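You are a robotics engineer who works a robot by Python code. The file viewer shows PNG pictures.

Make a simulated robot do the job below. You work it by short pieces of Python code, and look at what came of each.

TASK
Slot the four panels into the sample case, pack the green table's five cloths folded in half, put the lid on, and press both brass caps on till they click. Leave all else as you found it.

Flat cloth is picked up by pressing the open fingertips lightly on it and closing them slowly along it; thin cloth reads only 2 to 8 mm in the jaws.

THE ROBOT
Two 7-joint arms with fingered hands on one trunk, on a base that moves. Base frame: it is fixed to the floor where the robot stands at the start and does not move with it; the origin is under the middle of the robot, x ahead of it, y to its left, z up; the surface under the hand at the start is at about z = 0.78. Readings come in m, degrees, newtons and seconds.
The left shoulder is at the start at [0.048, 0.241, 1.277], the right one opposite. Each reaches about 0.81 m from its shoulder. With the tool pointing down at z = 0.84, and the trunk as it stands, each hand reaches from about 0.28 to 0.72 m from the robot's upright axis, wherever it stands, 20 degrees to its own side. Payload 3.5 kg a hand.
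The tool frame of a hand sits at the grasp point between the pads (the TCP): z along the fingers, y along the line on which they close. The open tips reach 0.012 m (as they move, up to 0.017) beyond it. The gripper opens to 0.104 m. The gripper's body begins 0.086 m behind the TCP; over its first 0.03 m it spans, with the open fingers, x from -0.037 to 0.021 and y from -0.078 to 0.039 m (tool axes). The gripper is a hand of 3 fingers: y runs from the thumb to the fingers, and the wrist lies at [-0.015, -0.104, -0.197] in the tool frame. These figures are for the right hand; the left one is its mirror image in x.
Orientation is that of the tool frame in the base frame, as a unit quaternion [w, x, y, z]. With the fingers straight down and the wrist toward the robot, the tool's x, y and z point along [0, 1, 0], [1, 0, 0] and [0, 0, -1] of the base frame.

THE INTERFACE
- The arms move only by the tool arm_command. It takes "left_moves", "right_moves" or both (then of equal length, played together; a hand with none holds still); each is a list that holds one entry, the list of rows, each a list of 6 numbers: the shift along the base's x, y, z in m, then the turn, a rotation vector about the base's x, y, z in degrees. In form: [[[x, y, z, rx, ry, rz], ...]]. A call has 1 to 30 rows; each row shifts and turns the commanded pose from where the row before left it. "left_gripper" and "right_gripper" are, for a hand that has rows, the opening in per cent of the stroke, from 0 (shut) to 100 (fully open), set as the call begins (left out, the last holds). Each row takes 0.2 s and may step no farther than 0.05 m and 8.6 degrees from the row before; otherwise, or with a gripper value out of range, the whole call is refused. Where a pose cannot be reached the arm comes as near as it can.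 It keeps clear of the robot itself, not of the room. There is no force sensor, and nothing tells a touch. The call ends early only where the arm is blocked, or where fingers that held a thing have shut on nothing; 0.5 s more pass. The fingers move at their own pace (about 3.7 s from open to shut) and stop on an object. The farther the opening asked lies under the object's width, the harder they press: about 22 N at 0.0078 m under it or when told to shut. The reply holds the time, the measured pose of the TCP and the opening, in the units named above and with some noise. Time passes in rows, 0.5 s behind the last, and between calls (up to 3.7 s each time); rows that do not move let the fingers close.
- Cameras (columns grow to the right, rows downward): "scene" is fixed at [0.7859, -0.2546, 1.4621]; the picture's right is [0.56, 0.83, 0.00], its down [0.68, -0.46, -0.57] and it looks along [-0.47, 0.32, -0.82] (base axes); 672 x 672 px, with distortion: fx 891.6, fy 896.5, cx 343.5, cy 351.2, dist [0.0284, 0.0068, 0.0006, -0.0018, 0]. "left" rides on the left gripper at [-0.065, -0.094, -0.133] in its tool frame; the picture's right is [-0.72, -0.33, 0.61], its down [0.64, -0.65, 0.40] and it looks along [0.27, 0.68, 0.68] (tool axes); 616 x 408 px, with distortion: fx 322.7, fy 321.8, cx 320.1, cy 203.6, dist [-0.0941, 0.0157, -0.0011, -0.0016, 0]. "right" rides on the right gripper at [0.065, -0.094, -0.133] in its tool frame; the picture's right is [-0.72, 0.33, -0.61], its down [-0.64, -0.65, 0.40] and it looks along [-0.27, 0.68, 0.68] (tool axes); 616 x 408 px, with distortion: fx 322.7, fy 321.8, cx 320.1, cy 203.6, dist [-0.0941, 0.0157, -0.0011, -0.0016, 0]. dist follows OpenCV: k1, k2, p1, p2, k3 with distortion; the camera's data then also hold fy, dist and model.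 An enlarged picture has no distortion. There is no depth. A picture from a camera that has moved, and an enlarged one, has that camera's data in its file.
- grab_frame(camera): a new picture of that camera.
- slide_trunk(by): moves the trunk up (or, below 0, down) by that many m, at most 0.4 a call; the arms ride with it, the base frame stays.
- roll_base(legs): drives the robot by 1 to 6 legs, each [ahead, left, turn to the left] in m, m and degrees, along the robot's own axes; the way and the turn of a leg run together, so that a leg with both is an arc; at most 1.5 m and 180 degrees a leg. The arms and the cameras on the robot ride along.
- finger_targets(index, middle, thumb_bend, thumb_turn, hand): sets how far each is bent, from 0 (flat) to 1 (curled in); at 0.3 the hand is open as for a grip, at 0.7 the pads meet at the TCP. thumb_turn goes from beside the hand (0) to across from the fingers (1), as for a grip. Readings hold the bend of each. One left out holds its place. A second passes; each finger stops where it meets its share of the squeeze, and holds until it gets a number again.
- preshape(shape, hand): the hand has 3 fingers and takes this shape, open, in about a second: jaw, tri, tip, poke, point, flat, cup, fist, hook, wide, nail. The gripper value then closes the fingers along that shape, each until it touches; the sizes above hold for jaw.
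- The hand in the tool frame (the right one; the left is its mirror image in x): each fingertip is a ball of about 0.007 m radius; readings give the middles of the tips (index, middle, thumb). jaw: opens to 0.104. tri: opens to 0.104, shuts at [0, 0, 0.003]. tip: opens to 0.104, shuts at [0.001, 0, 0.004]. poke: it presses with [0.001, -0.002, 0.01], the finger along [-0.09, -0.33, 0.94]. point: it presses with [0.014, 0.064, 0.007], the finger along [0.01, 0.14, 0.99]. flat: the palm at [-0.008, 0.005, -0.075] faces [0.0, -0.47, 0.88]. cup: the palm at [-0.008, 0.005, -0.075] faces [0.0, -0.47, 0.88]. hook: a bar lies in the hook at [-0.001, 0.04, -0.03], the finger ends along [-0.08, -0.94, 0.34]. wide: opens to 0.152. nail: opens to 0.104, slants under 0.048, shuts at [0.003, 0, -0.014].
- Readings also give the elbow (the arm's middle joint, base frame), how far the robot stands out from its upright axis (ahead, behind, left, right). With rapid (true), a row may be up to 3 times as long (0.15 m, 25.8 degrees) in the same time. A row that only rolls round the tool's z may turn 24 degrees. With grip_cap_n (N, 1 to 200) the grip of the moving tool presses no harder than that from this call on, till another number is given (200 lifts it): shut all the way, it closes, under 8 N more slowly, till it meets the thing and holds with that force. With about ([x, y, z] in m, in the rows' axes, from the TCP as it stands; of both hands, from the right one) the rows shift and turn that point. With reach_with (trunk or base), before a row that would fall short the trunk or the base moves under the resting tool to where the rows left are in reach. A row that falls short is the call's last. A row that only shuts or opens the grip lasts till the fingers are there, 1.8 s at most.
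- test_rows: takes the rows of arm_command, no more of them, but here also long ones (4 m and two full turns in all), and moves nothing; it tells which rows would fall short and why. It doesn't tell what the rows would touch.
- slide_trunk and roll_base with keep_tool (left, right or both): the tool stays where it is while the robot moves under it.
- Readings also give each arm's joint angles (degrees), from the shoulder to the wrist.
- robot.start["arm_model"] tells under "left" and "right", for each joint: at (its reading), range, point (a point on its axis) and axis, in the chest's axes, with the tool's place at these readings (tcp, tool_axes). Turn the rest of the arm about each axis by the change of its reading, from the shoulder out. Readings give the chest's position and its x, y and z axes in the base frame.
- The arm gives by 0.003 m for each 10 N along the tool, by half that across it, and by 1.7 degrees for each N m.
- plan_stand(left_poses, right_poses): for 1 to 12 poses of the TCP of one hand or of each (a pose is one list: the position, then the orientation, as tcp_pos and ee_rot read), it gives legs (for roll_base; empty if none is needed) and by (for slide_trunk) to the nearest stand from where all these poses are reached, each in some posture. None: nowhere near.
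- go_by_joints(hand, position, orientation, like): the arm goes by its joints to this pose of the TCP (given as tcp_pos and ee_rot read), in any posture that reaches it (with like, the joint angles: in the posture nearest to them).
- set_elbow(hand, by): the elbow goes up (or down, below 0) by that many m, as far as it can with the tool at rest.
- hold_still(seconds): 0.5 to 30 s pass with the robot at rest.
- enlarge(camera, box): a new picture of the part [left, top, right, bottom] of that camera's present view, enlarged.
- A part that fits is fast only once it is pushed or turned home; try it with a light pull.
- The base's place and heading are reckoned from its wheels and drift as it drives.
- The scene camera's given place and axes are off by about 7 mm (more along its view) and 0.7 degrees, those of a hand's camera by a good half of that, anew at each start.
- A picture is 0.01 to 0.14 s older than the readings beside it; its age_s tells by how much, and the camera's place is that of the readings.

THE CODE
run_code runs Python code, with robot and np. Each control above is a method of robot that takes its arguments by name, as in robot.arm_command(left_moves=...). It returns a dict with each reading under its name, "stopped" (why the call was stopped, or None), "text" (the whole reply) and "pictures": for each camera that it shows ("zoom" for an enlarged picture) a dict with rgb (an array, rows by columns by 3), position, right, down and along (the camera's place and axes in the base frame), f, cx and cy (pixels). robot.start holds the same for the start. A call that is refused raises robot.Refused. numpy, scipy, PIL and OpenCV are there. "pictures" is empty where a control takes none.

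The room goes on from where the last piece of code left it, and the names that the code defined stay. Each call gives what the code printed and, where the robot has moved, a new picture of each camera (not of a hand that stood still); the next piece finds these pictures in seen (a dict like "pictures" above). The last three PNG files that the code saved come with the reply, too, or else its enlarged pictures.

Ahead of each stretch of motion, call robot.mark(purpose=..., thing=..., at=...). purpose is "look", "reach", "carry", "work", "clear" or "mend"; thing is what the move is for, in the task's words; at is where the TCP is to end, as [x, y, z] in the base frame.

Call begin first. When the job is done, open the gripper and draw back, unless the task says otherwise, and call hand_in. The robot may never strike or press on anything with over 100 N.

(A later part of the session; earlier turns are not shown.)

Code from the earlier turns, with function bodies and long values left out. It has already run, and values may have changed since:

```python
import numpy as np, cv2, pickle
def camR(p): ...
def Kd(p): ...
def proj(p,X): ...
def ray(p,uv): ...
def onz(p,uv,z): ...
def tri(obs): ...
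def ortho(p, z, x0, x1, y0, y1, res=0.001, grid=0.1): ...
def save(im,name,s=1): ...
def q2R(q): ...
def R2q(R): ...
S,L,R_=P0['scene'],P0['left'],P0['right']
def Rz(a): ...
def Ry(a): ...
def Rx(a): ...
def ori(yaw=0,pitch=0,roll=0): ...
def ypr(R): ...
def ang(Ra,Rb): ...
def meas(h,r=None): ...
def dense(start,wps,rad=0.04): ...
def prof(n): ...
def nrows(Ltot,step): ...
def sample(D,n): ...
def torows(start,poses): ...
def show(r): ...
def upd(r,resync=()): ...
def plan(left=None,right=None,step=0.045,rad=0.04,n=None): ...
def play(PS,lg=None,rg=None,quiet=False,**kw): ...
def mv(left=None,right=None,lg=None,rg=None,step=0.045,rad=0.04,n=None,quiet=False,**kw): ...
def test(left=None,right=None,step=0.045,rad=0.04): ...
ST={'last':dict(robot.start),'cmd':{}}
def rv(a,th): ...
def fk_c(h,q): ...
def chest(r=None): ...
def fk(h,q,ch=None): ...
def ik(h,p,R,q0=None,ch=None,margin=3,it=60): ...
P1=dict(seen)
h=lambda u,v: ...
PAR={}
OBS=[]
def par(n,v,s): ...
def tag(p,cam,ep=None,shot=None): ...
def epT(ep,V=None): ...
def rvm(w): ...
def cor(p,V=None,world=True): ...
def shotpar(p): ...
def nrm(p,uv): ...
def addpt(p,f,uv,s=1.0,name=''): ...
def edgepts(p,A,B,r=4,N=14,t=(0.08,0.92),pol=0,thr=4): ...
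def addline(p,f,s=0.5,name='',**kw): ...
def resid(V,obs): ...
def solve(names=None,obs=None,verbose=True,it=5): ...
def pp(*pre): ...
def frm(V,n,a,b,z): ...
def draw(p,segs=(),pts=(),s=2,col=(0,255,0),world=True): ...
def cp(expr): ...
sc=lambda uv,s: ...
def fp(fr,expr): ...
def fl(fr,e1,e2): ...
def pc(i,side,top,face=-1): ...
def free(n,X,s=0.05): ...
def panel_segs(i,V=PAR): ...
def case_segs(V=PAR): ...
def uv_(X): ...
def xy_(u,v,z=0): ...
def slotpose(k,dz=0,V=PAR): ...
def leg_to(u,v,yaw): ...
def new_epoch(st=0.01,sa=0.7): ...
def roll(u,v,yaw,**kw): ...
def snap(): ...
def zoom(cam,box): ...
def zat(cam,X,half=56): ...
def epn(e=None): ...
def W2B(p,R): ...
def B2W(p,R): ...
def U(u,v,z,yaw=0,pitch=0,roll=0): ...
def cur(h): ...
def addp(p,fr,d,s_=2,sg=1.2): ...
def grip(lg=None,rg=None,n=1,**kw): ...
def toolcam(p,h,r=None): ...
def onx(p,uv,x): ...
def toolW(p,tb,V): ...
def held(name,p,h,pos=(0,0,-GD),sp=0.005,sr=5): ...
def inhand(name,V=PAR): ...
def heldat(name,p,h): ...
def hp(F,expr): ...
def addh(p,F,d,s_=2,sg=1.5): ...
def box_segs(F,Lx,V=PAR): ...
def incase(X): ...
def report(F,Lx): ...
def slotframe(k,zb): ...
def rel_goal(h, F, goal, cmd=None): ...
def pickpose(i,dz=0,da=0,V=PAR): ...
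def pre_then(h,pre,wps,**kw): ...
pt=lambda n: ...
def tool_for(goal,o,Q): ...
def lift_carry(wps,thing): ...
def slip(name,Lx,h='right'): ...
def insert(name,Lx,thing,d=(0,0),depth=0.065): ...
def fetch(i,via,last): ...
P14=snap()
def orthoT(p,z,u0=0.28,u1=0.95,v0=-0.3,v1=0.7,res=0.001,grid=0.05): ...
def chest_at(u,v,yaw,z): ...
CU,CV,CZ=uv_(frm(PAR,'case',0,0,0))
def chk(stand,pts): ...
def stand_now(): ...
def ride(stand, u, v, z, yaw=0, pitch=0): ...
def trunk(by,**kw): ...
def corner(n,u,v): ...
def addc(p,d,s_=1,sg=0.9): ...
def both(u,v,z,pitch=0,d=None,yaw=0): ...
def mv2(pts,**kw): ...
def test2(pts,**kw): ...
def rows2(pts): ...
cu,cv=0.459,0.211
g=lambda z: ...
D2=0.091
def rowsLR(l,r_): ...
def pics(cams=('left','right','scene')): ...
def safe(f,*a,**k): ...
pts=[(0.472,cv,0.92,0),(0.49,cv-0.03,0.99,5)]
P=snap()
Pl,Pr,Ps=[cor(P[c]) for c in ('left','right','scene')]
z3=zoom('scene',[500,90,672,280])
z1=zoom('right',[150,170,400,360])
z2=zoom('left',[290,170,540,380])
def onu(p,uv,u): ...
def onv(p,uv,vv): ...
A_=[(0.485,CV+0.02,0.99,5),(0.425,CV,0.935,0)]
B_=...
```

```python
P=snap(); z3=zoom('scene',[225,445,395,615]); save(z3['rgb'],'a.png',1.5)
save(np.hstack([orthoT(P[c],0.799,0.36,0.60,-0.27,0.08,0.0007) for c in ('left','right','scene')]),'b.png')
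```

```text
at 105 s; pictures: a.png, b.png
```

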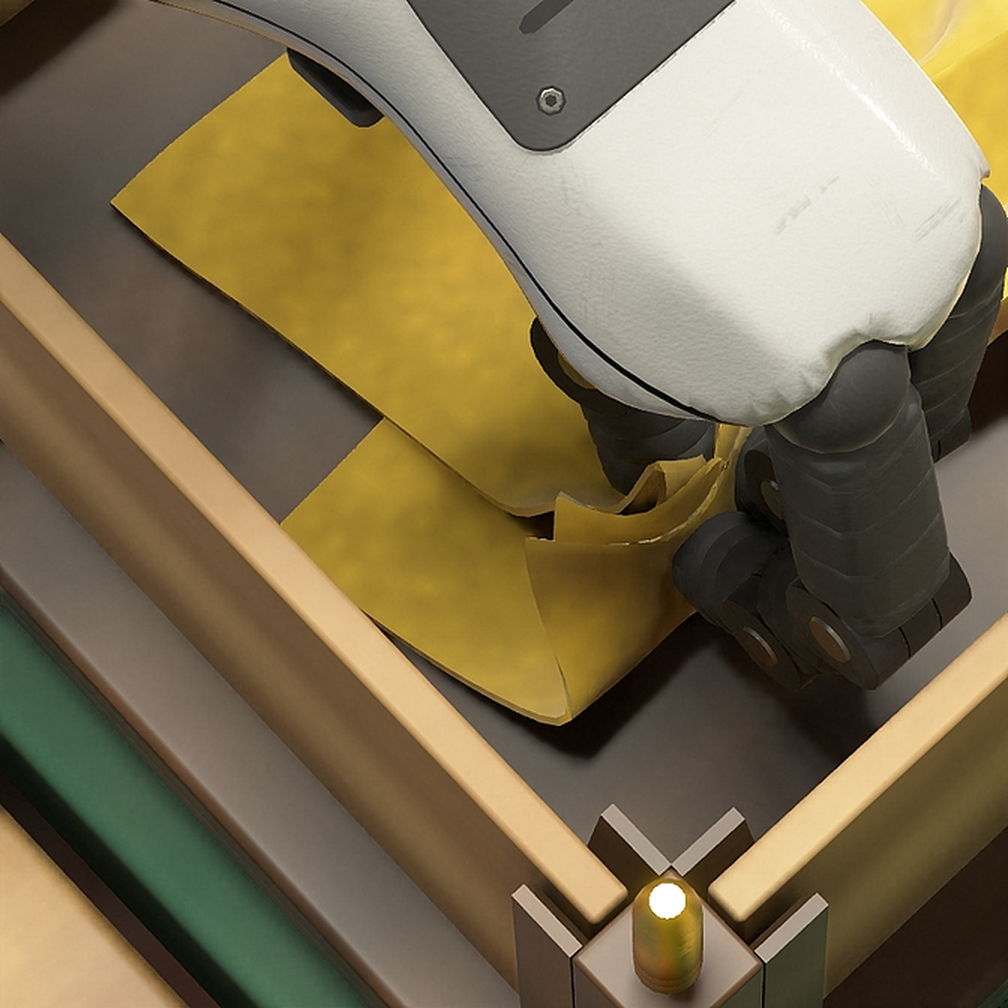

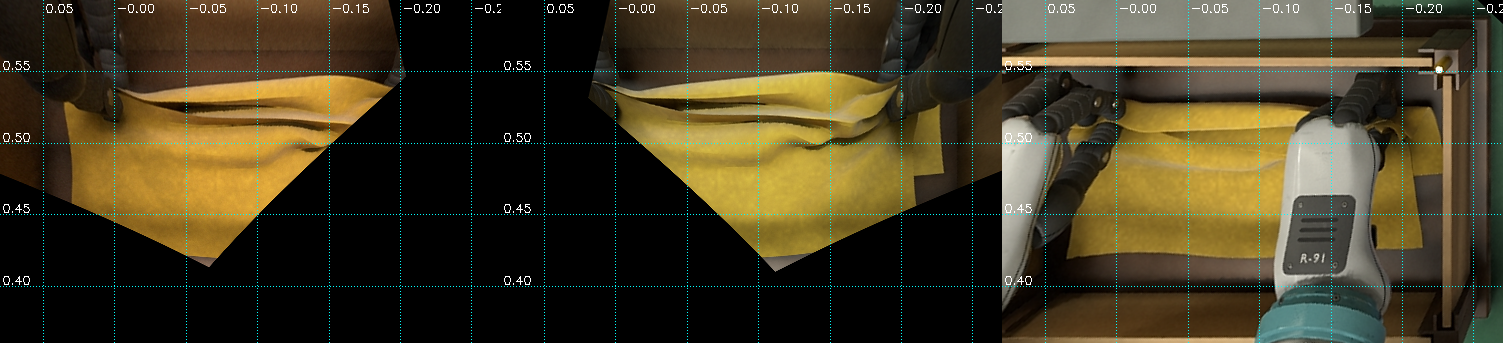

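```python
A_=[(0.505,CV,0.88,5),(0.52,CV,0.985,12),(0.603,CV,0.985,22),(0.603,CV,0.92,15)]
B_=[(0.585,CV,0.905,12),(0.56,CV,0.893,8),(0.535,CV,0.878,4),(0.51,CV,0.86,0),(0.488,CV,0.843,-3),(0.467,CV,0.83,-5),(0.452,CV,0.823,-7),(0.442,CV,0.82,-8)]
if test2(A_+B_,rad=0.02):
    robot.mark(purpose='mend',thing='the yellow cloth',at=both(*B_[-1])[1][0].tolist())
    W=[both(*p) for p in A_]; PS=plan([w[0] for w in W],[w[1] for w in W],step=0.03,rad=0.025); Q=rows2(B_)
    r=safe(play,{h:PS[h]+Q[h] for h in PS})
    P=pics(); z3=zoom('scene',[175,400,375,600]); save(z3['rgb'],'a.png',1.5)
    save(np.hstack([orthoT(P[c],0.799,0.36,0.60,-0.27,0.08,0.0007) for c in ('left','right','scene')]),'b.png')
```

```text
13 rows: every row is in reach
left fingertips at the last pose, as now bent (base frame): [[0.444, 0.066, 0.816], [0.438, 0.082, 0.818], [0.428, 0.068, 0.817]]
right fingertips at the last pose, as now bent (base frame): [[0.468, -0.106, 0.816], [0.474, -0.117, 0.814], [0.457, -0.115, 0.818]]
t 109.5 stopped: None base [0.0415, 0.0575, 9.7] chest [0.059, 0.0605, 1.3286]
  left [0.4348 0.0704 0.8189] ypr [ 9.6 -7.9 -0.1] w 0.0009 err mm [ 0.3  0.3 -1.1] deg 0.1 J [39.3, 1.3, -81.3, 75.8, 7.7, -75.6, 79.2] elb [0.222, 0.311, 1.087]
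  right [ 0.4642 -0.1088  0.8185] ypr [ 9.4 -7.7 -0.1] w 0.0022 err mm [-0.6  0.6 -1.5] deg 0.3 J [37.1, 49.8, -79.1, 103.1, 16.2, -55.7, 73.7] elb [0.28, -0.361, 1.152]
at 109 s; pictures: scene, right, left, a.png, b.png
```

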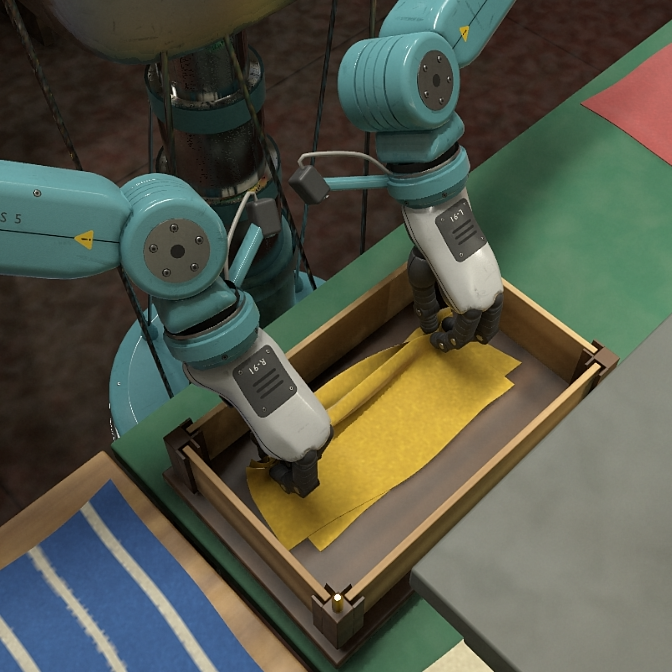

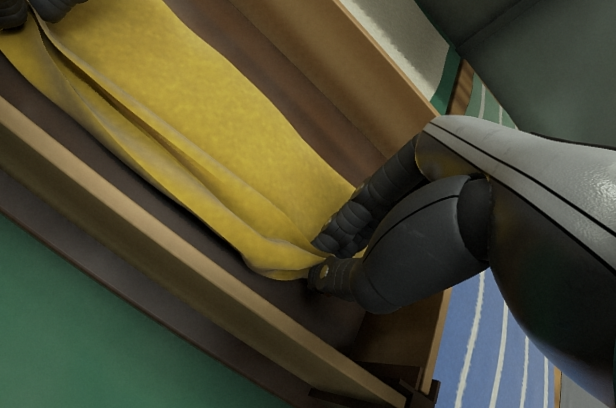

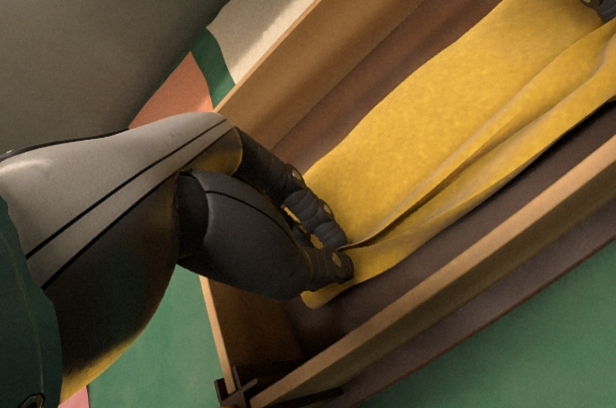

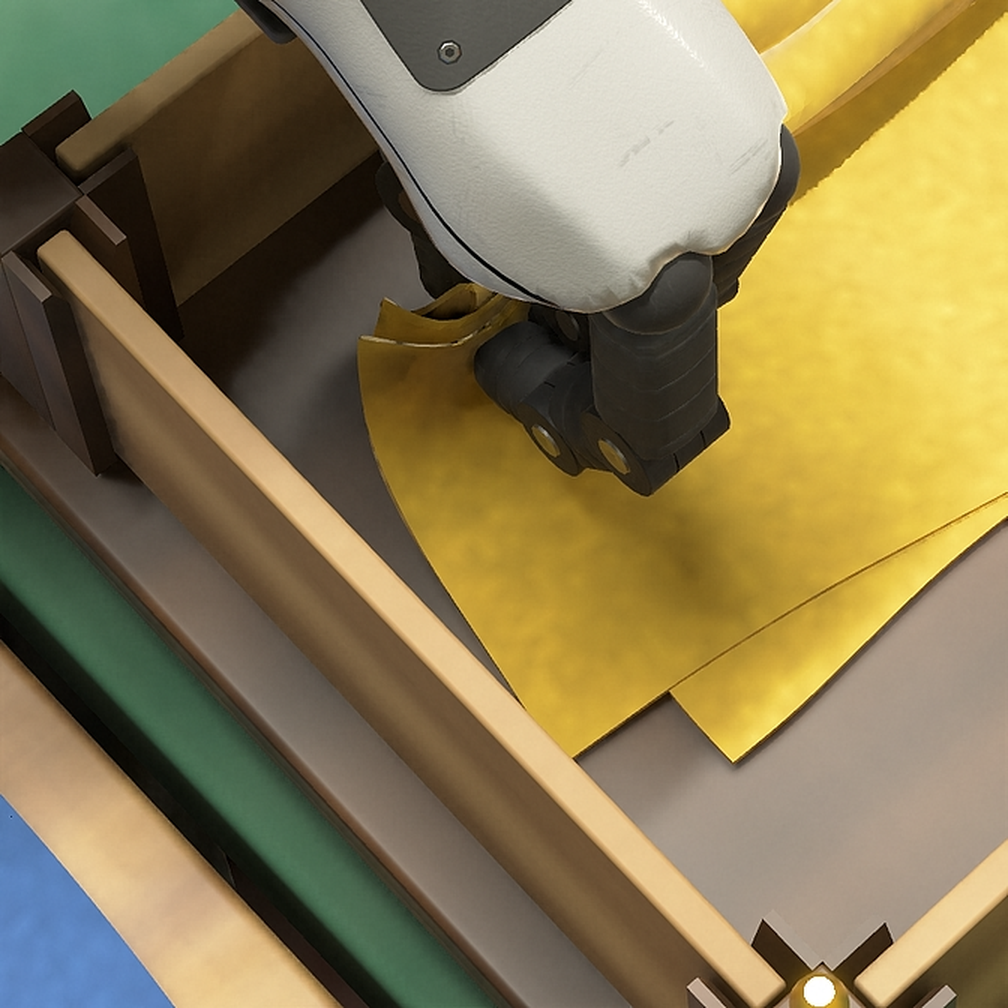

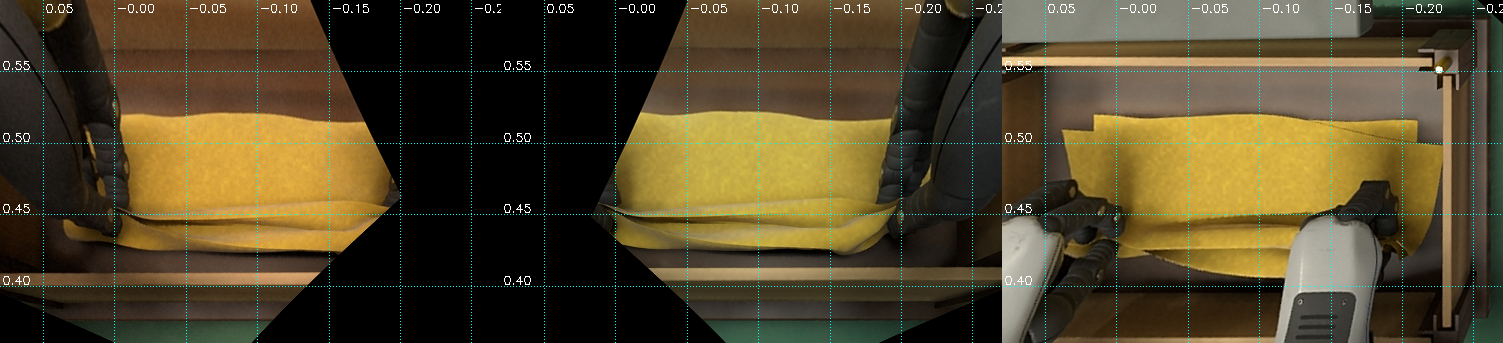

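```python
robot.mark(purpose='clear',thing='the yellow cloth',at=both(0.45,CV,0.90)[1][0].tolist())
r=safe(play,rows2([(0.442,CV,0.82,-8),(0.442,CV,0.82,-8),(0.441,CV,0.823,-8),(0.439,CV,0.832,-8),(0.438,CV,0.85,-6),(0.442,CV,0.875,-3),(0.45,CV,0.895,0)]),lg=22,rg=22)
P=pics(); z3=zoom('scene',[200,290,540,600]); save(z3['rgb'],'a.png',1.6)
save(np.hstack([orthoT(P[c],0.801,0.36,0.60,-0.27,0.08,0.0007) for c in ('left','right','scene')]),'b.png')
```

```text
t 112.1 stopped: None base [0.0416, 0.0575, 9.7] chest [0.059, 0.0604, 1.3295]
  left [0.4425 0.0712 0.8944] ypr [ 9.5  0.2 -0. ] w 0.0226 err mm [ 0.2 -0.2 -0.6] deg 0.2 J [42.5, 4.3, -81.6, 91.5, 3.1, -87.4, 81.3] elb [0.232, 0.329, 1.098]
  right [ 0.4724 -0.1077  0.8944] ypr [ 9.5 -0.1  0.2] w 0.0242 err mm [-0.3  0.3 -0.6] deg 0.3 J [37.7, 56.7, -75.1, 118.2, 11.6, -62.5, 76.7] elb [0.272, -0.387, 1.178]
at 112 s; pictures: scene, right, left, a.png, b.png
```

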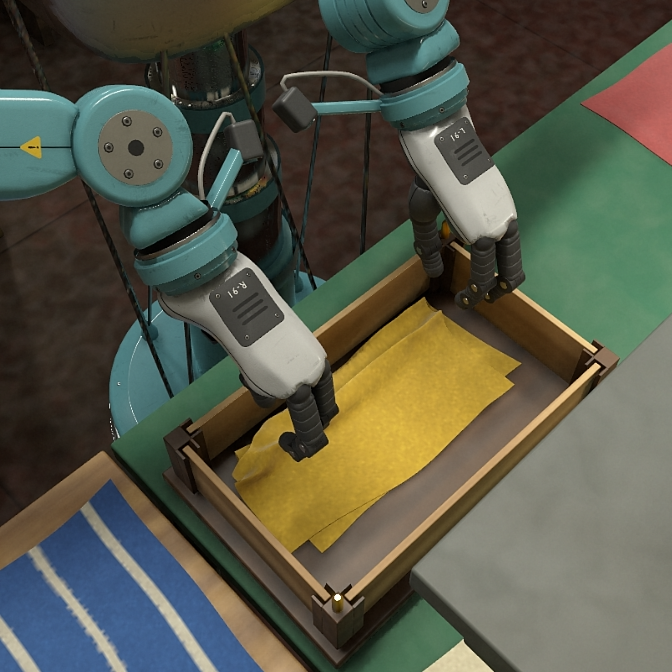

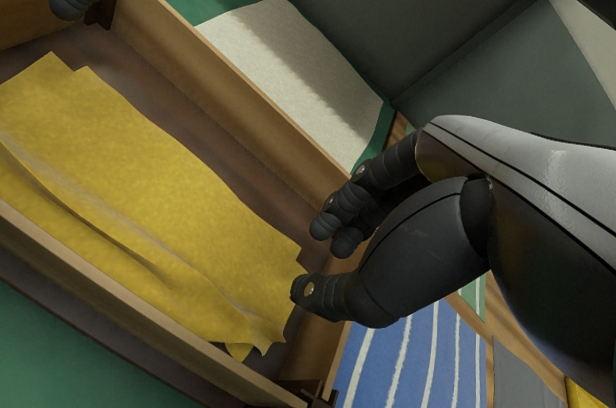

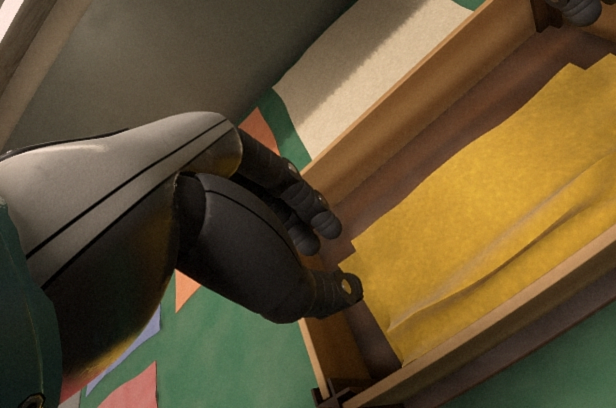

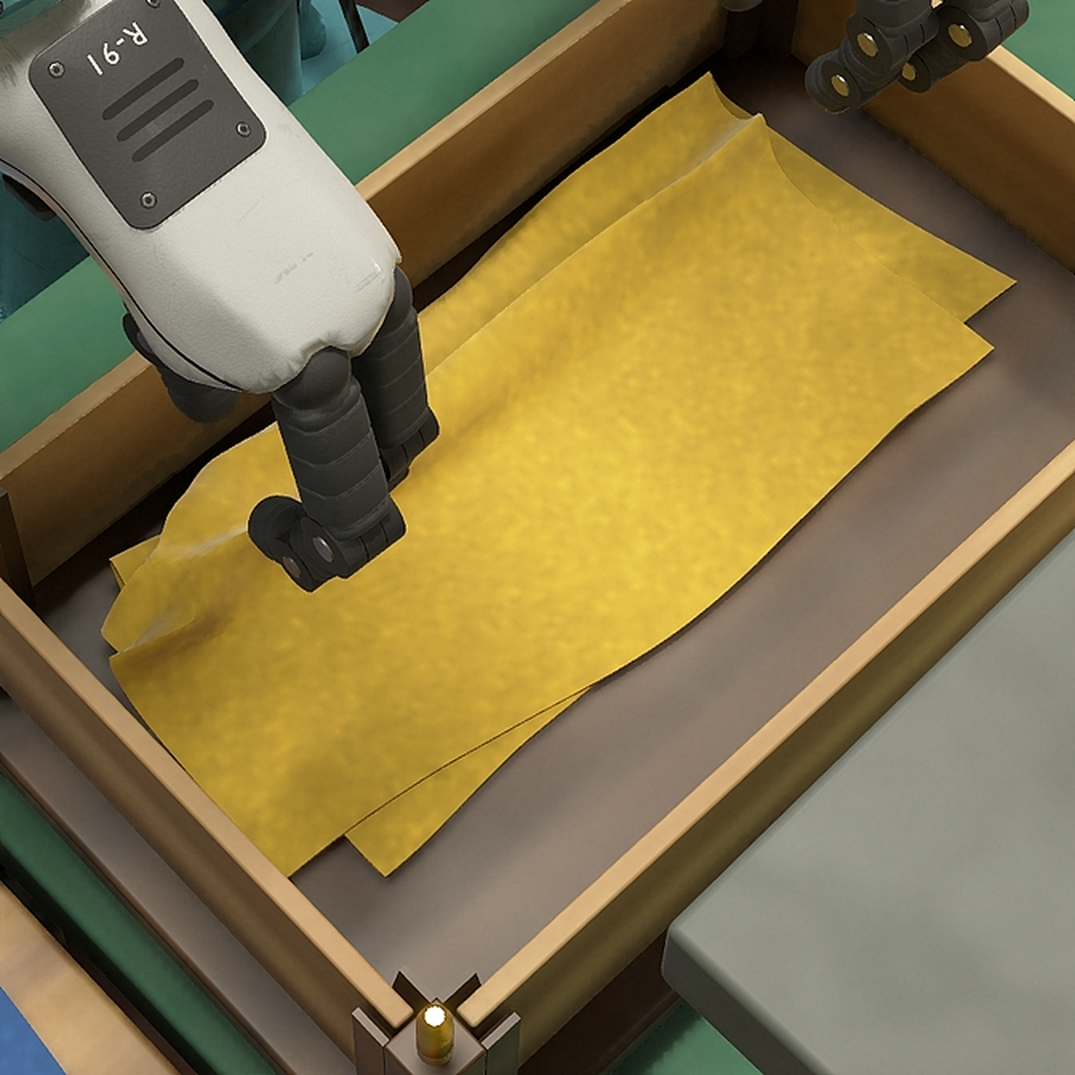

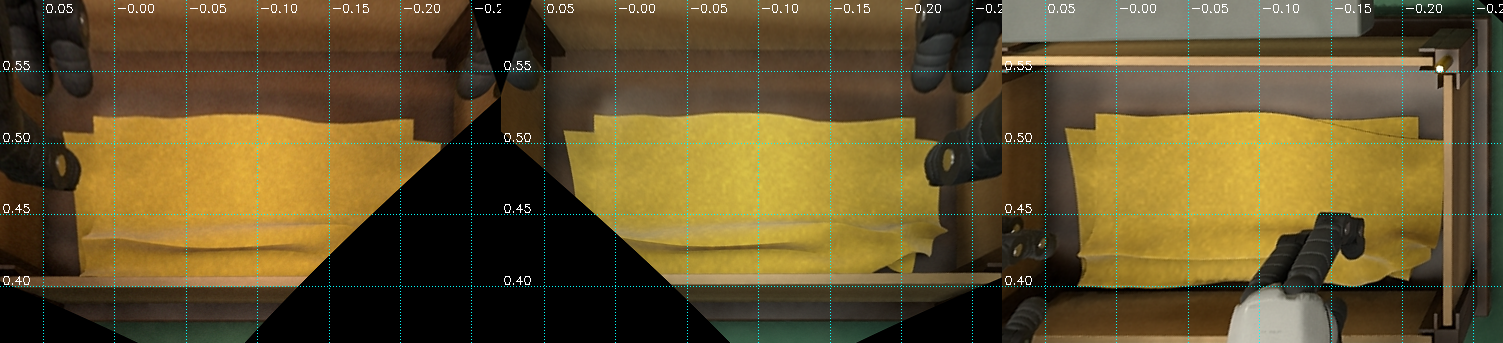

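```python
l0=np.array([0.482,-0.008]); r0=np.array([0.472,-0.190]); dl=np.array([-0.007,0.017]); dr=np.array([0.012,0.017])
robot.mark(purpose='work',thing='the yellow cloth',at=U(*(r0+dr),0.807)[0].tolist())
c0=np.array([0.45,CV+D2]); c1=np.array([0.45,CV-D2])
Ls_=[(*(c0+(l0-c0)*f),z) for f,z in ((0.3,0.882),(0.7,0.858),(0.95,0.834),(1,0.818),(1,0.811),(1,0.8068))]; Rs_=[(*(c1+(r0-c1)*f),z) for f,z in ((0.3,0.882),(0.7,0.858),(0.95,0.834),(1,0.818),(1,0.811),(1,0.8074))]
r=play(rowsLR(Ls_,Rs_))
e=[meas(h)[0][2]-ST['cmd'][h][0][2] for h in ('left','right')]
if max(e)<0.005:
    zl=0.8068-max(0,0.002-e[0]); zr=0.8074-max(0,0.002-e[1])
    r=play(rowsLR([(*(l0+dl*f),zl) for f in (0,0.3,0.65,1)],[(*(r0+dr*f),zr) for f in (0,0.3,0.65,1)]))
P=pics(); save(np.hstack([orthoT(P[c],0.801,0.36,0.60,-0.27,0.08,0.0007) for c in ('left','right','scene')]),'b.png')
```

```text
t 113.8 stopped: None base [0.0415, 0.0575, 9.7] chest [0.0586, 0.0605, 1.3289]
  left [0.4752 0.0713 0.8068] ypr [ 9.5  0.3 -0. ] w 0.0226 err mm [ 0.4 -0.4  0. ] deg 0.3 J [42.7, -1.9, -87.3, 65.7, 2.7, -67.6, 86.1] elb [0.235, 0.296, 1.098]
  right [ 0.4955 -0.1083  0.8077] ypr [9.5 0.1 0.2] w 0.0242 err mm [0.3 1.1 0.3] deg 0.3 J [34.5, 47.8, -77.5, 97.5, 5.0, -49.7, 78.7] elb [0.275, -0.354, 1.141]
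t 115.0 stopped: None base [0.0415, 0.0575, 9.7] chest [0.0579, 0.0603, 1.3288]
  left [0.4665 0.0861 0.8064] ypr [ 9.5  0.5 -0.2] w 0.0248 err mm [ 1.5 -1.2  1.6] deg 0.5 J [41.8, 1.8, -87.3, 70.7, 1.7, -68.6, 86.5] elb [0.229, 0.315, 1.094]
  right [ 0.5034 -0.0908  0.8076] ypr [ 9.5 -0.1  0.2] w 0.0223 err mm [-0.8 -0.1  1.9] deg 0.3 J [35.7, 44.6, -77.3, 95.3, 6.3, -51.1, 77.3] elb [0.282, -0.34, 1.134]
at 115 s; pictures: scene, right, left, b.png
```

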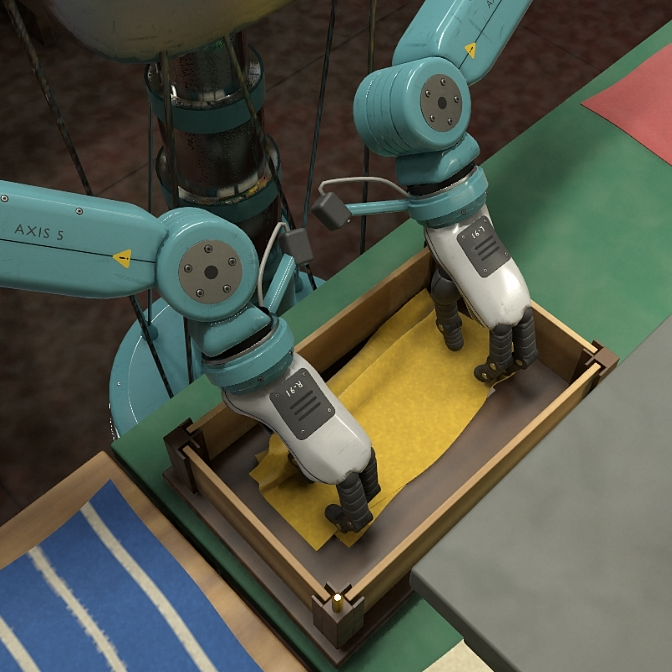

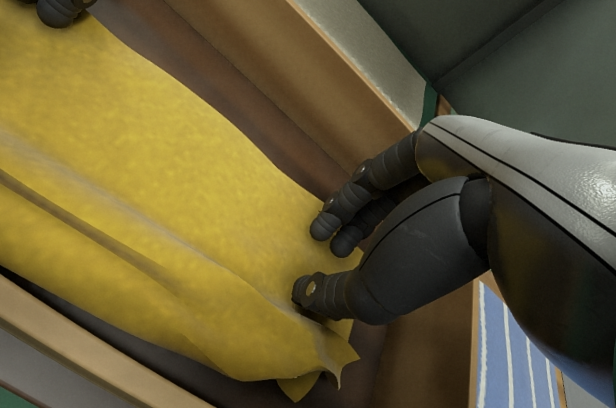

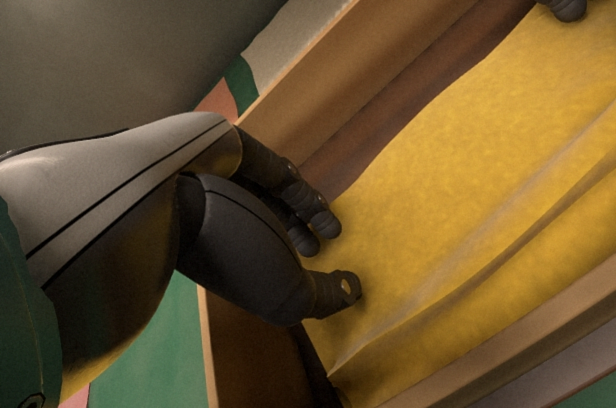

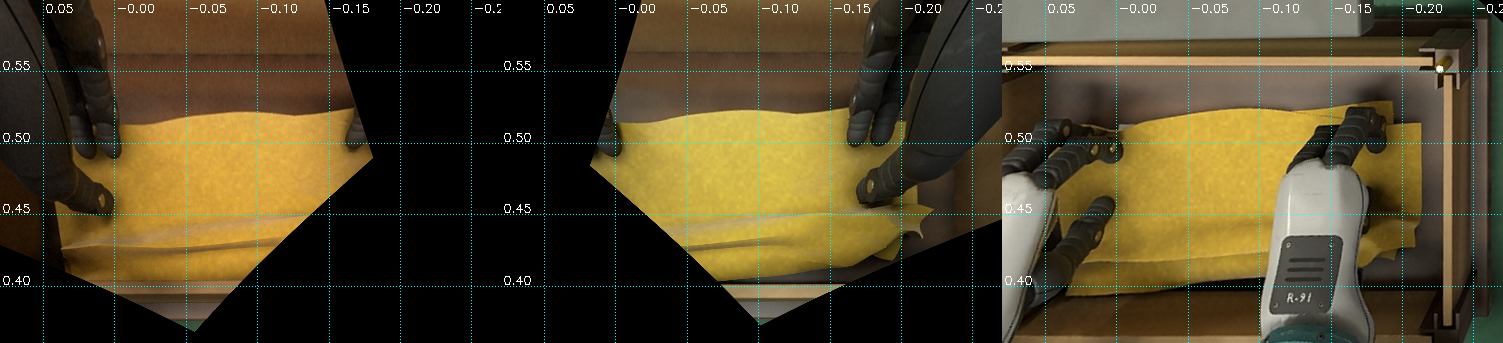

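```python
robot.mark(purpose='mend',thing='the yellow cloth',at=U(*(r0+[0.006,0.002]),0.807)[0].tolist())
l1=l0+dl; r1=r0+dr; l2=l0+[0.004,0.002]; r2=r0+[0.006,0.002]
r=play(rowsLR([(*(l1+(l2-l1)*f),zl) for f in (0.3,0.7,1,1)],[(*(r1+(r2-r1)*f),zr) for f in (0.3,0.7,1,1)]),quiet=True)
robot.mark(purpose='clear',thing='the yellow cloth',at=both(0.47,CV,0.93)[1][0].tolist())
r=mv([U(*l2,0.86),U(0.465,CV+D2,0.93)],[U(*r2,0.86),U(0.465,CV-D2,0.93)],step=0.04)
P=pics(); z3=zoom('scene',[200,290,540,600]); save(z3['rgb'],'a.png',1.6)
save(np.hstack([orthoT(P[c],0.801,0.36,0.60,-0.27,0.08,0.0007) for c in ('left','right','scene')]),'b.png')
```

```text
t 117.7 stopped: None base [0.0415, 0.0575, 9.7] chest [0.0589, 0.0605, 1.3285]
  left [0.4575 0.0737 0.9294] ypr [ 9.6  0.2 -0.1] w 0.022 err mm [ 0.4 -0.2 -0.6] deg 0.3 J [49.0, 4.7, -82.2, 94.1, 9.4, -90.5, 82.1] elb [0.256, 0.335, 1.12]
  right [ 0.4872 -0.105   0.9296] ypr [ 9.7 -0.   0. ] w 0.0226 err mm [-0.3  0.5 -0.4] deg 0.1 J [43.4, 57.9, -74.6, 121.0, 18.0, -65.8, 74.0] elb [0.284, -0.389, 1.192]
at 118 s; pictures: scene, right, left, a.png, b.png
```

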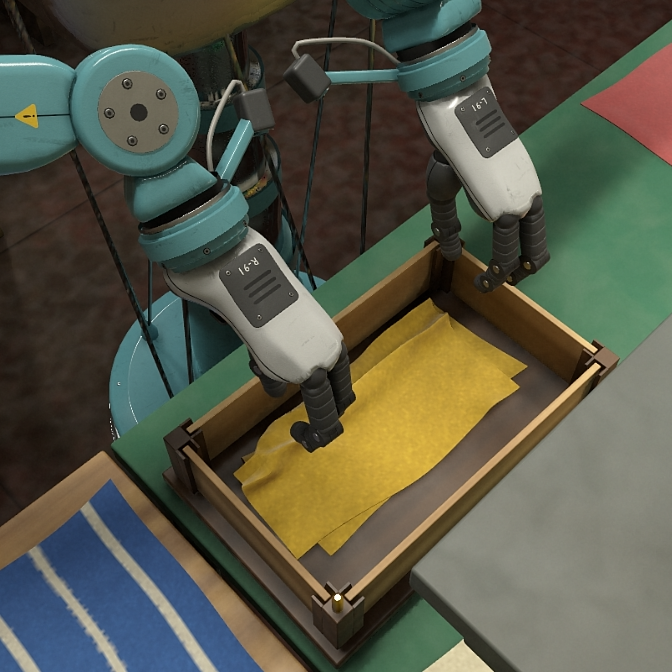

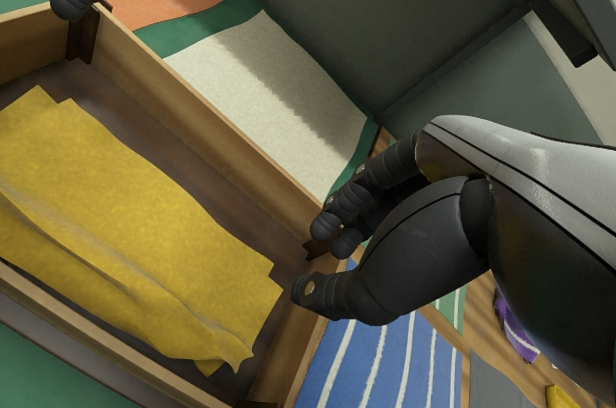

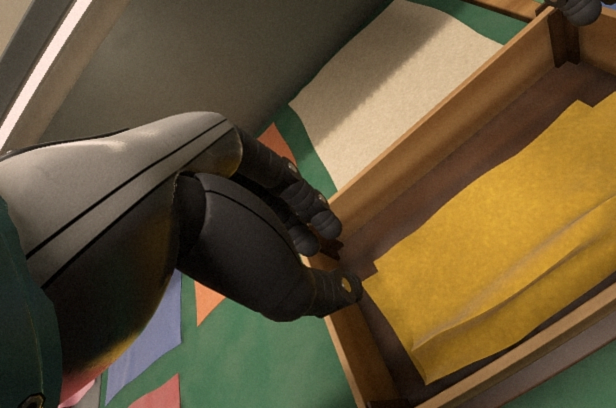

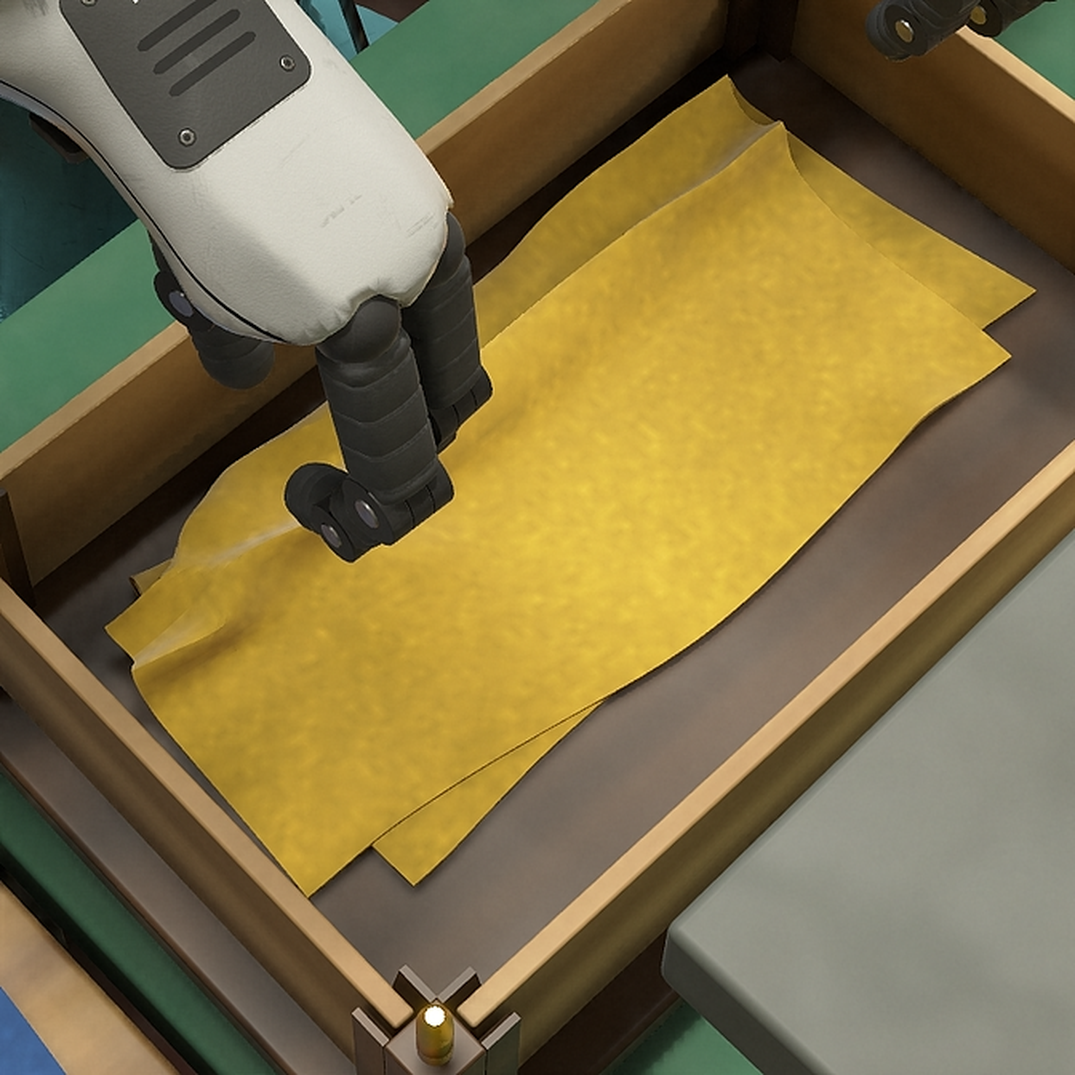

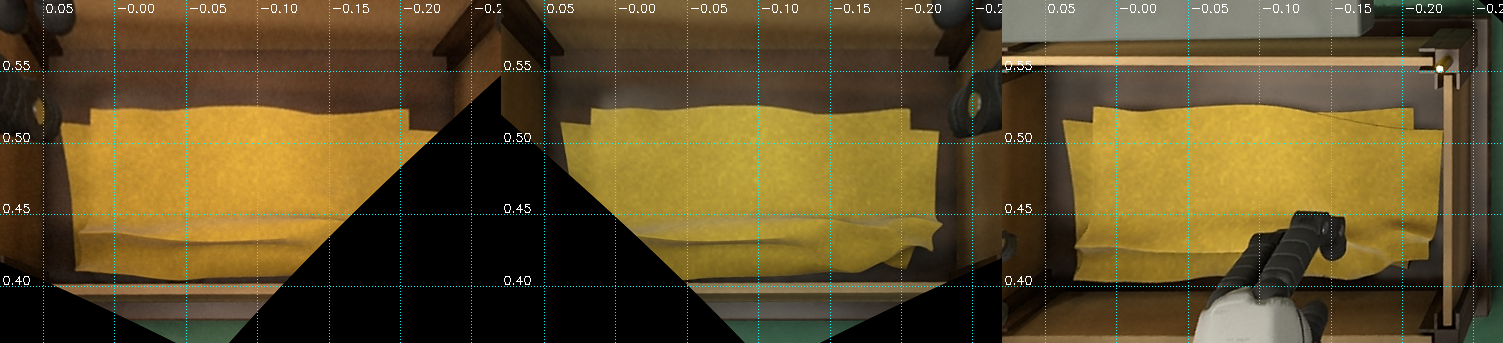

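```python
# light strip / shelf underside from earlier pictures
Rc14=cor(P14['right']); Rc1=cor(P1['right']); Rc0=cor(R_)
print('shelf low corner',uv_(tri([(Rc0,(455.5,23.5)),(Rc1,(360,105)),(Rc14,(603,118))])[0]))
print('fixture low corner',[ (uv_(x[0]),x[1]) for x in [tri([(Rc0,(436,23)),(Rc14,(572,116))])]])
HS=[((0,0.0,0.003),0.012),((0,0.03,-0.012),0.013),((0,0.036,-0.035),0.013),((0,0.028,-0.08),0.016),((-0.003,0.01,-0.095),0.028),((-0.003,-0.025,-0.115),0.028),((-0.003,-0.055,-0.14),0.036),((-0.01,-0.072,-0.16),0.036),((0,-0.025,-0.025),0.012),((0,-0.04,-0.06),0.018),((0,-0.06,-0.1),0.02),((0.065,-0.099,-0.138),0.02),((-0.015,-0.104,-0.197),0.048)]
BOX={'shelf':((0.64,-0.28,1.066),(0.92,0.64,1.104)),'farwall':((0.564,-0.252,0.78),(0.581,0.064,0.857)),'nearwall':((0.384,-0.252,0.78),(0.396,0.064,0.857)),'lwall':((0.384,0.052,0.78),(0.581,0.064,0.857)),'rwall':((0.384,-0.252,0.78),(0.581,-0.24,0.857)),'pinN':((0.388,0.052,0.78),(0.397,0.061,0.877)),'pinF':((0.568,-0.248,0.78),(0.577,-0.239,0.877))}
def clear(h,pose,ch=None,q0=None):
    p,R=B2W(*pose); sg=1 if h=='right' else -1
    S_=[(uv_(p+R@(np.array(c)*[sg,1,1])),r_) for c,r_ in HS]
    if ch is not None:
        q,e,a_,pts=ik(h,p,R,q0=q0 if q0 is not None else [20,25,-25,100,0,-70,30],ch=ch)
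        S_+=[(uv_(pts[3]+(pts[5]-pts[3])*f),r_) for f,r_ in ((0,0.06),(0.3,0.05),(0.55,0.042),(0.8,0.042))]
    best=(9,'')
    for n,(lo,hi) in BOX.items():
        for i,(c,r_) in enumerate(S_):
            d=np.linalg.norm(np.maximum(0,np.maximum(np.array(lo)-c,c-np.array(hi))))-r_
            if d<best[0]: best=(d,n+str(i))
    return '%.0f%s'%(best[0]*1000,best[1])
cu,cv=0.761,-0.109
IN=[(0.55,CV,0.915,15),(0.65,-0.10,0.895,22),(0.72,cv,0.85,15),(0.755,cv,0.812,3),(cu,cv,0.79,0)]
OUT=[(cu,cv,0.81,2),(0.74,cv,0.85,14),(0.69,-0.10,0.895,22),(0.63,CV,0.915,18),(0.585,CV,0.905,12),(0.51,CV,0.86,0),(0.442,CV,0.825,-8)]
for st in [(0.14,-0.05,0,1.27),(0.11,-0.07,0,1.25)]:
    chk(st,IN+OUT[-1:]); print([clear('right',both(*p)[1],chest_at(*st)) for p in IN+OUT])
```

```text
shelf low corner [ 0.6387 -0.2657  1.0877]
fixture low corner [(array([ 0.6631, -0.2587,  1.0679]), [[0.1, -1.0], [-0.3, 0.9]])]
(0.14, -0.05, 0, 1.27) ['0/121/23 0/130/14 ', '0/101/28 0/110/34 ', '0/74/23 0/86/35 ', '0/44/18 0/60/30 ', '0/21/13 0/48/28 ', '0/119/25 0/128/16 ']
['45farwall0', '51farwall8', '41shelf12', '15shelf12', '31shelf12', '15shelf12', '22shelf12', '46shelf6', '37shelf4', '33farwall0', '15farwall1', '13nearwall8']
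(0.11, -0.07, 0, 1.25) ['0/122/22 0/127/17 ', '0/101/29 0/106/36 ', '0/73/24 0/80/32 ', '0/39/18 0/52/27 ', '3/11/9 0/37/23 ', '0/121/23 0/126/18 ']
['45farwall0', '51farwall8', '41shelf12', '15shelf12', '31shelf16', '15shelf12', '22shelf12', '46shelf6', '37shelf4', '33farwall0', '15farwall1', '13nearwall8']
at 118 s; pictures: none, as the robot has not moved
```

```python
test2([(0.43,0.016,0.94,0),(0.362,0.016,0.895,-8),(0.37,0.016,0.95,0),(0.45,0.016,0.985,12)])
for h,sg in (('left',1),('right',-1)):
    pass
r=robot.plan_stand(left_poses=[list(both(*p)[0][0])+R2q(both(*p)[0][1]) for p in IN+OUT[-2:]],right_poses=[list(both(*p)[1][0])+R2q(both(*p)[1][1]) for p in IN+OUT[-2:]]); print(r['text'])
```

```text
9 rows: every row is in reach
left fingertips at the last pose, as now bent (base frame): [[0.444, 0.177, 0.984], [0.442, 0.194, 0.984], [0.407, 0.177, 0.977]]
right fingertips at the last pose, as now bent (base frame): [[0.471, 0.01, 0.985], [0.474, -0.007, 0.984], [0.436, -0.002, 0.977]]
legs: [[0.0, 0.0, -15.0]]
by: -0.3
at 118 s; pictures: scene
```

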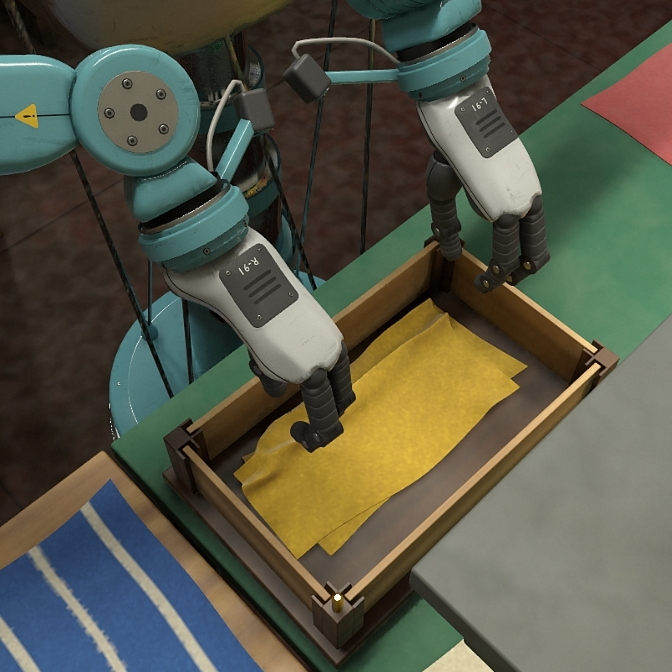

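```python
S2=(0.135,-0.06,0)
robot.mark(purpose='reach',thing='the cream cloth',at=both(cu,cv,0.80)[1][0].tolist())
r=mv2([(0.55,CV-0.005,0.915,15)],lg=60,rg=60,quiet=True)
r=roll(*S2,keep_tool='both')
r=trunk(-0.068,keep_tool='both'); print(cur('left'),cur('right'))
```

```text
leg [ 0.082 -0.11  -0.103]
t 122.0 stopped: None base [0.1397, -0.0371, 9.8] chest [0.1578, -0.0332, 1.3288]
  left [0.5415 0.0844 0.9136] ypr [ 9.6 15.   0. ] w 0.0605 err mm [0. 0. 0.] deg 0.0 J [44.3, 24.9, -89.3, 110.1, -10.3, -85.2, 90.1] elb [0.307, 0.338, 1.114]
  right [ 0.5705 -0.0944  0.9139] ypr [ 9.5 15.1 -0. ] w 0.0635 err mm [0. 0. 0.] deg 0.0 J [34.0, 38.6, -77.5, 117.6, -13.3, -76.6, 83.3] elb [0.38, -0.408, 1.114]
[]
base uv [ 0.1313 -0.0603  0.    ] 0.0 [0.47, 0.24, 0.4, 0.47]
t 123.7 stopped: None base [0.1398, -0.0371, 9.8] chest [0.1712, -0.0314, 1.2608]
  left [0.5418 0.0841 0.9142] ypr [ 9.6 15.   0. ] w 0.0605 err mm [0. 0. 0.] deg 0.0 J [49.6, 25.7, -85.0, 122.7, -5.3, -96.5, 84.8] elb [0.331, 0.346, 1.058]
  right [ 0.5707 -0.0948  0.9149] ypr [ 9.6 15.2  0. ] w 0.0635 err mm [0. 0. 0.] deg 0.0 J [39.3, 40.5, -73.7, 130.9, -7.0, -87.8, 78.0] elb [0.404, -0.413, 1.059]
(array([ 0.5502, -0.0069,  0.9142]), array([-0.0284, 15.0105,  0.0489])) (array([ 0.5488, -0.1882,  0.9149]), array([-0.0266, 15.1706,  0.035 ]))
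at 124 s; pictures: scene, right, left
```

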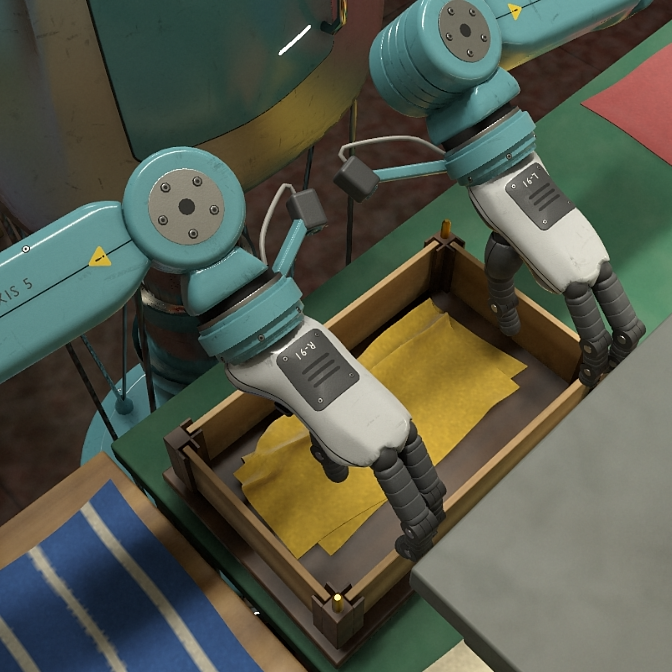

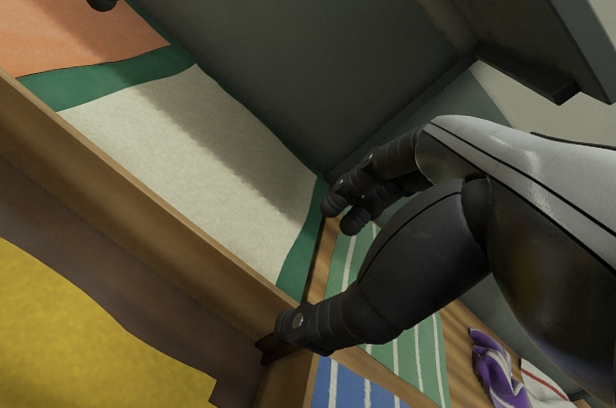

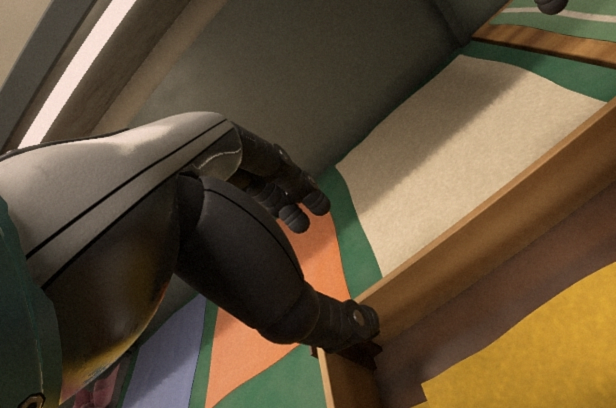

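```python
P=snap()
addc(P['right'],{'cFL':(195.5,63),'cFR':(318,176),'oFR':(170,44)}); addc(P['left'],{'cFL':(334,166),'cFR':(461,54),'oNL':(205,407)} if False else {'cFL':(334,166),'cFR':(461,54)})
def reg():
    e=ST['ep']; ob=[o for o in OBS if o['p']['ep']==e and o['p']['cam']!='scene']; sh=sorted({o['p']['shot'] for o in ob})
    solve(epn()+[s+'_'+a+k for s in sh for a in 'tr' for k in 'xyz'],ob); pp('e%d_'%e)
reg()
save(np.hstack([orthoT(p,PAR['zc'],0.6,0.93,-0.28,0.08,0.0008) for p in (P['left'],P['right'],P1['right'])]),'a.png')
print(test2(IN[1:]))
```

```text
rms 0.77 n 5
e3_x=0.0048(0.0016), e3_y=-0.0002(0.0033), e3_z=-0.0001(0.0003), e3_a=0.2973(0.4434)
8 rows: every row is in reach
left fingertips at the last pose, as now bent (base frame): [[0.787, 0.111, 0.786], [0.784, 0.128, 0.786], [0.71, 0.104, 0.787]]
right fingertips at the last pose, as now bent (base frame): [[0.815, -0.056, 0.785], [0.818, -0.073, 0.785], [0.739, -0.075, 0.786]]
True
at 124 s; pictures: scene, a.png
```

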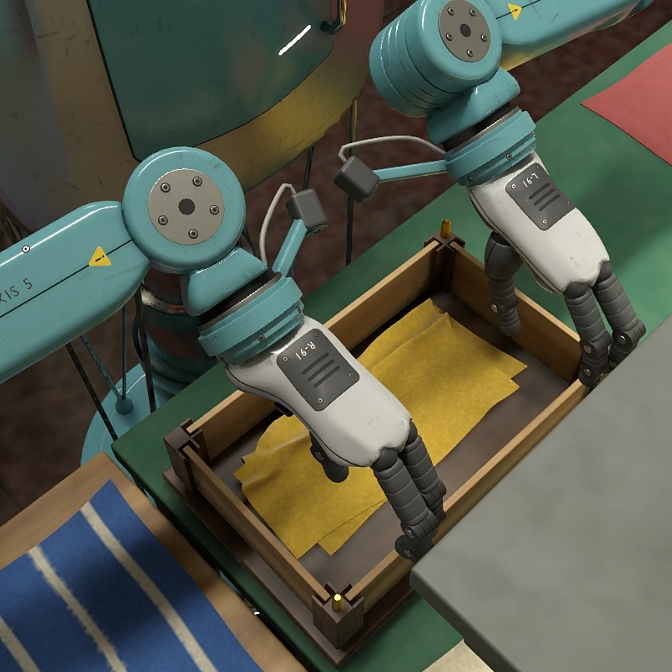

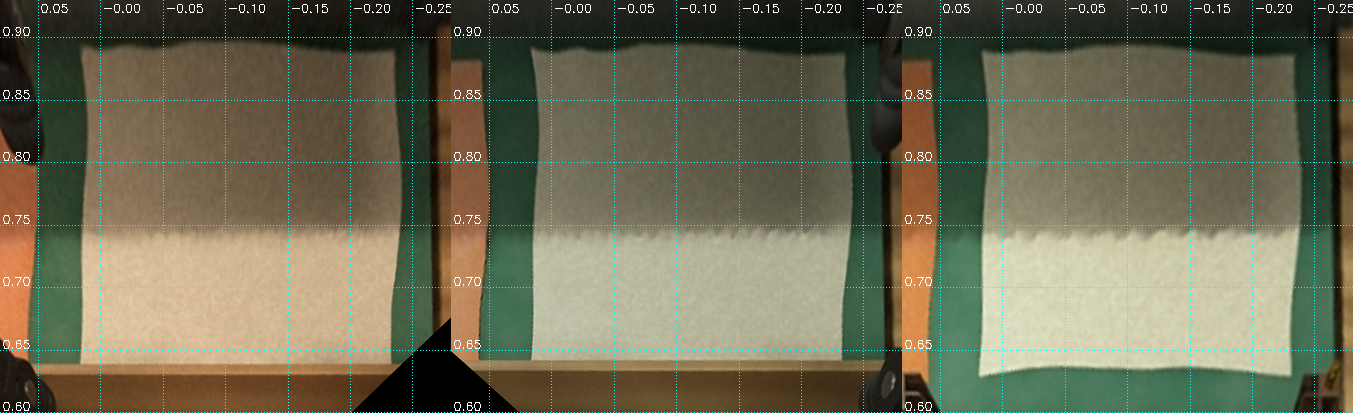

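```python
cu,cv=0.761,-0.110
def reach_cloth(name,cu,cv,via,zp=0.7895):
    W=[both(*p) for p in via]; PS=plan([w[0] for w in W],[w[1] for w in W],step=0.04,rad=0.04); Q=rows2([(cu,cv,0.797),(cu,cv,0.7925),(cu,cv,zp+0.001)])
    robot.mark(purpose='reach',thing='the %s cloth'%name,at=both(cu,cv,zp)[1][0].tolist())
    r=play({h:PS[h]+Q[h] for h in PS}); print(r['left_fingertips'],r['right_fingertips']); return r
r=reach_cloth('cream',cu,cv,[(0.65,-0.105,0.895,22),(0.72,cv,0.845,15),(0.757,cv,0.805,2)])
```

```text
t 126.4 stopped: None base [0.1398, -0.0371, 9.8] chest [0.1706, -0.0314, 1.2608]
  left [0.7487 0.1099 0.7916] ypr [9.7 0.2 0.1] w 0.0611 err mm [0.3 0.2 1. ] deg 0.3 J [63.2, -2.5, -83.9, 34.1, 30.9, -43.3, 59.7] elb [0.41, 0.211, 1.103]
  right [ 0.7792 -0.0695  0.7923] ypr [ 9.3  0.2 -0.1] w 0.0639 err mm [0.8 0.3 1.7] deg 0.3 J [58.0, 14.6, -73.1, 51.5, 27.2, -45.9, 53.1] elb [0.48, -0.273, 1.086]
[[-0.0058, 0.0383, 0.0038], [0.0109, 0.0369, 0.0039], [0.0007, -0.0395, 0.0032]] [[0.0053, 0.0379, 0.0041], [-0.0115, 0.0375, 0.0045], [0.0007, -0.04, 0.003]]
at 126 s; pictures: scene, right, left
```

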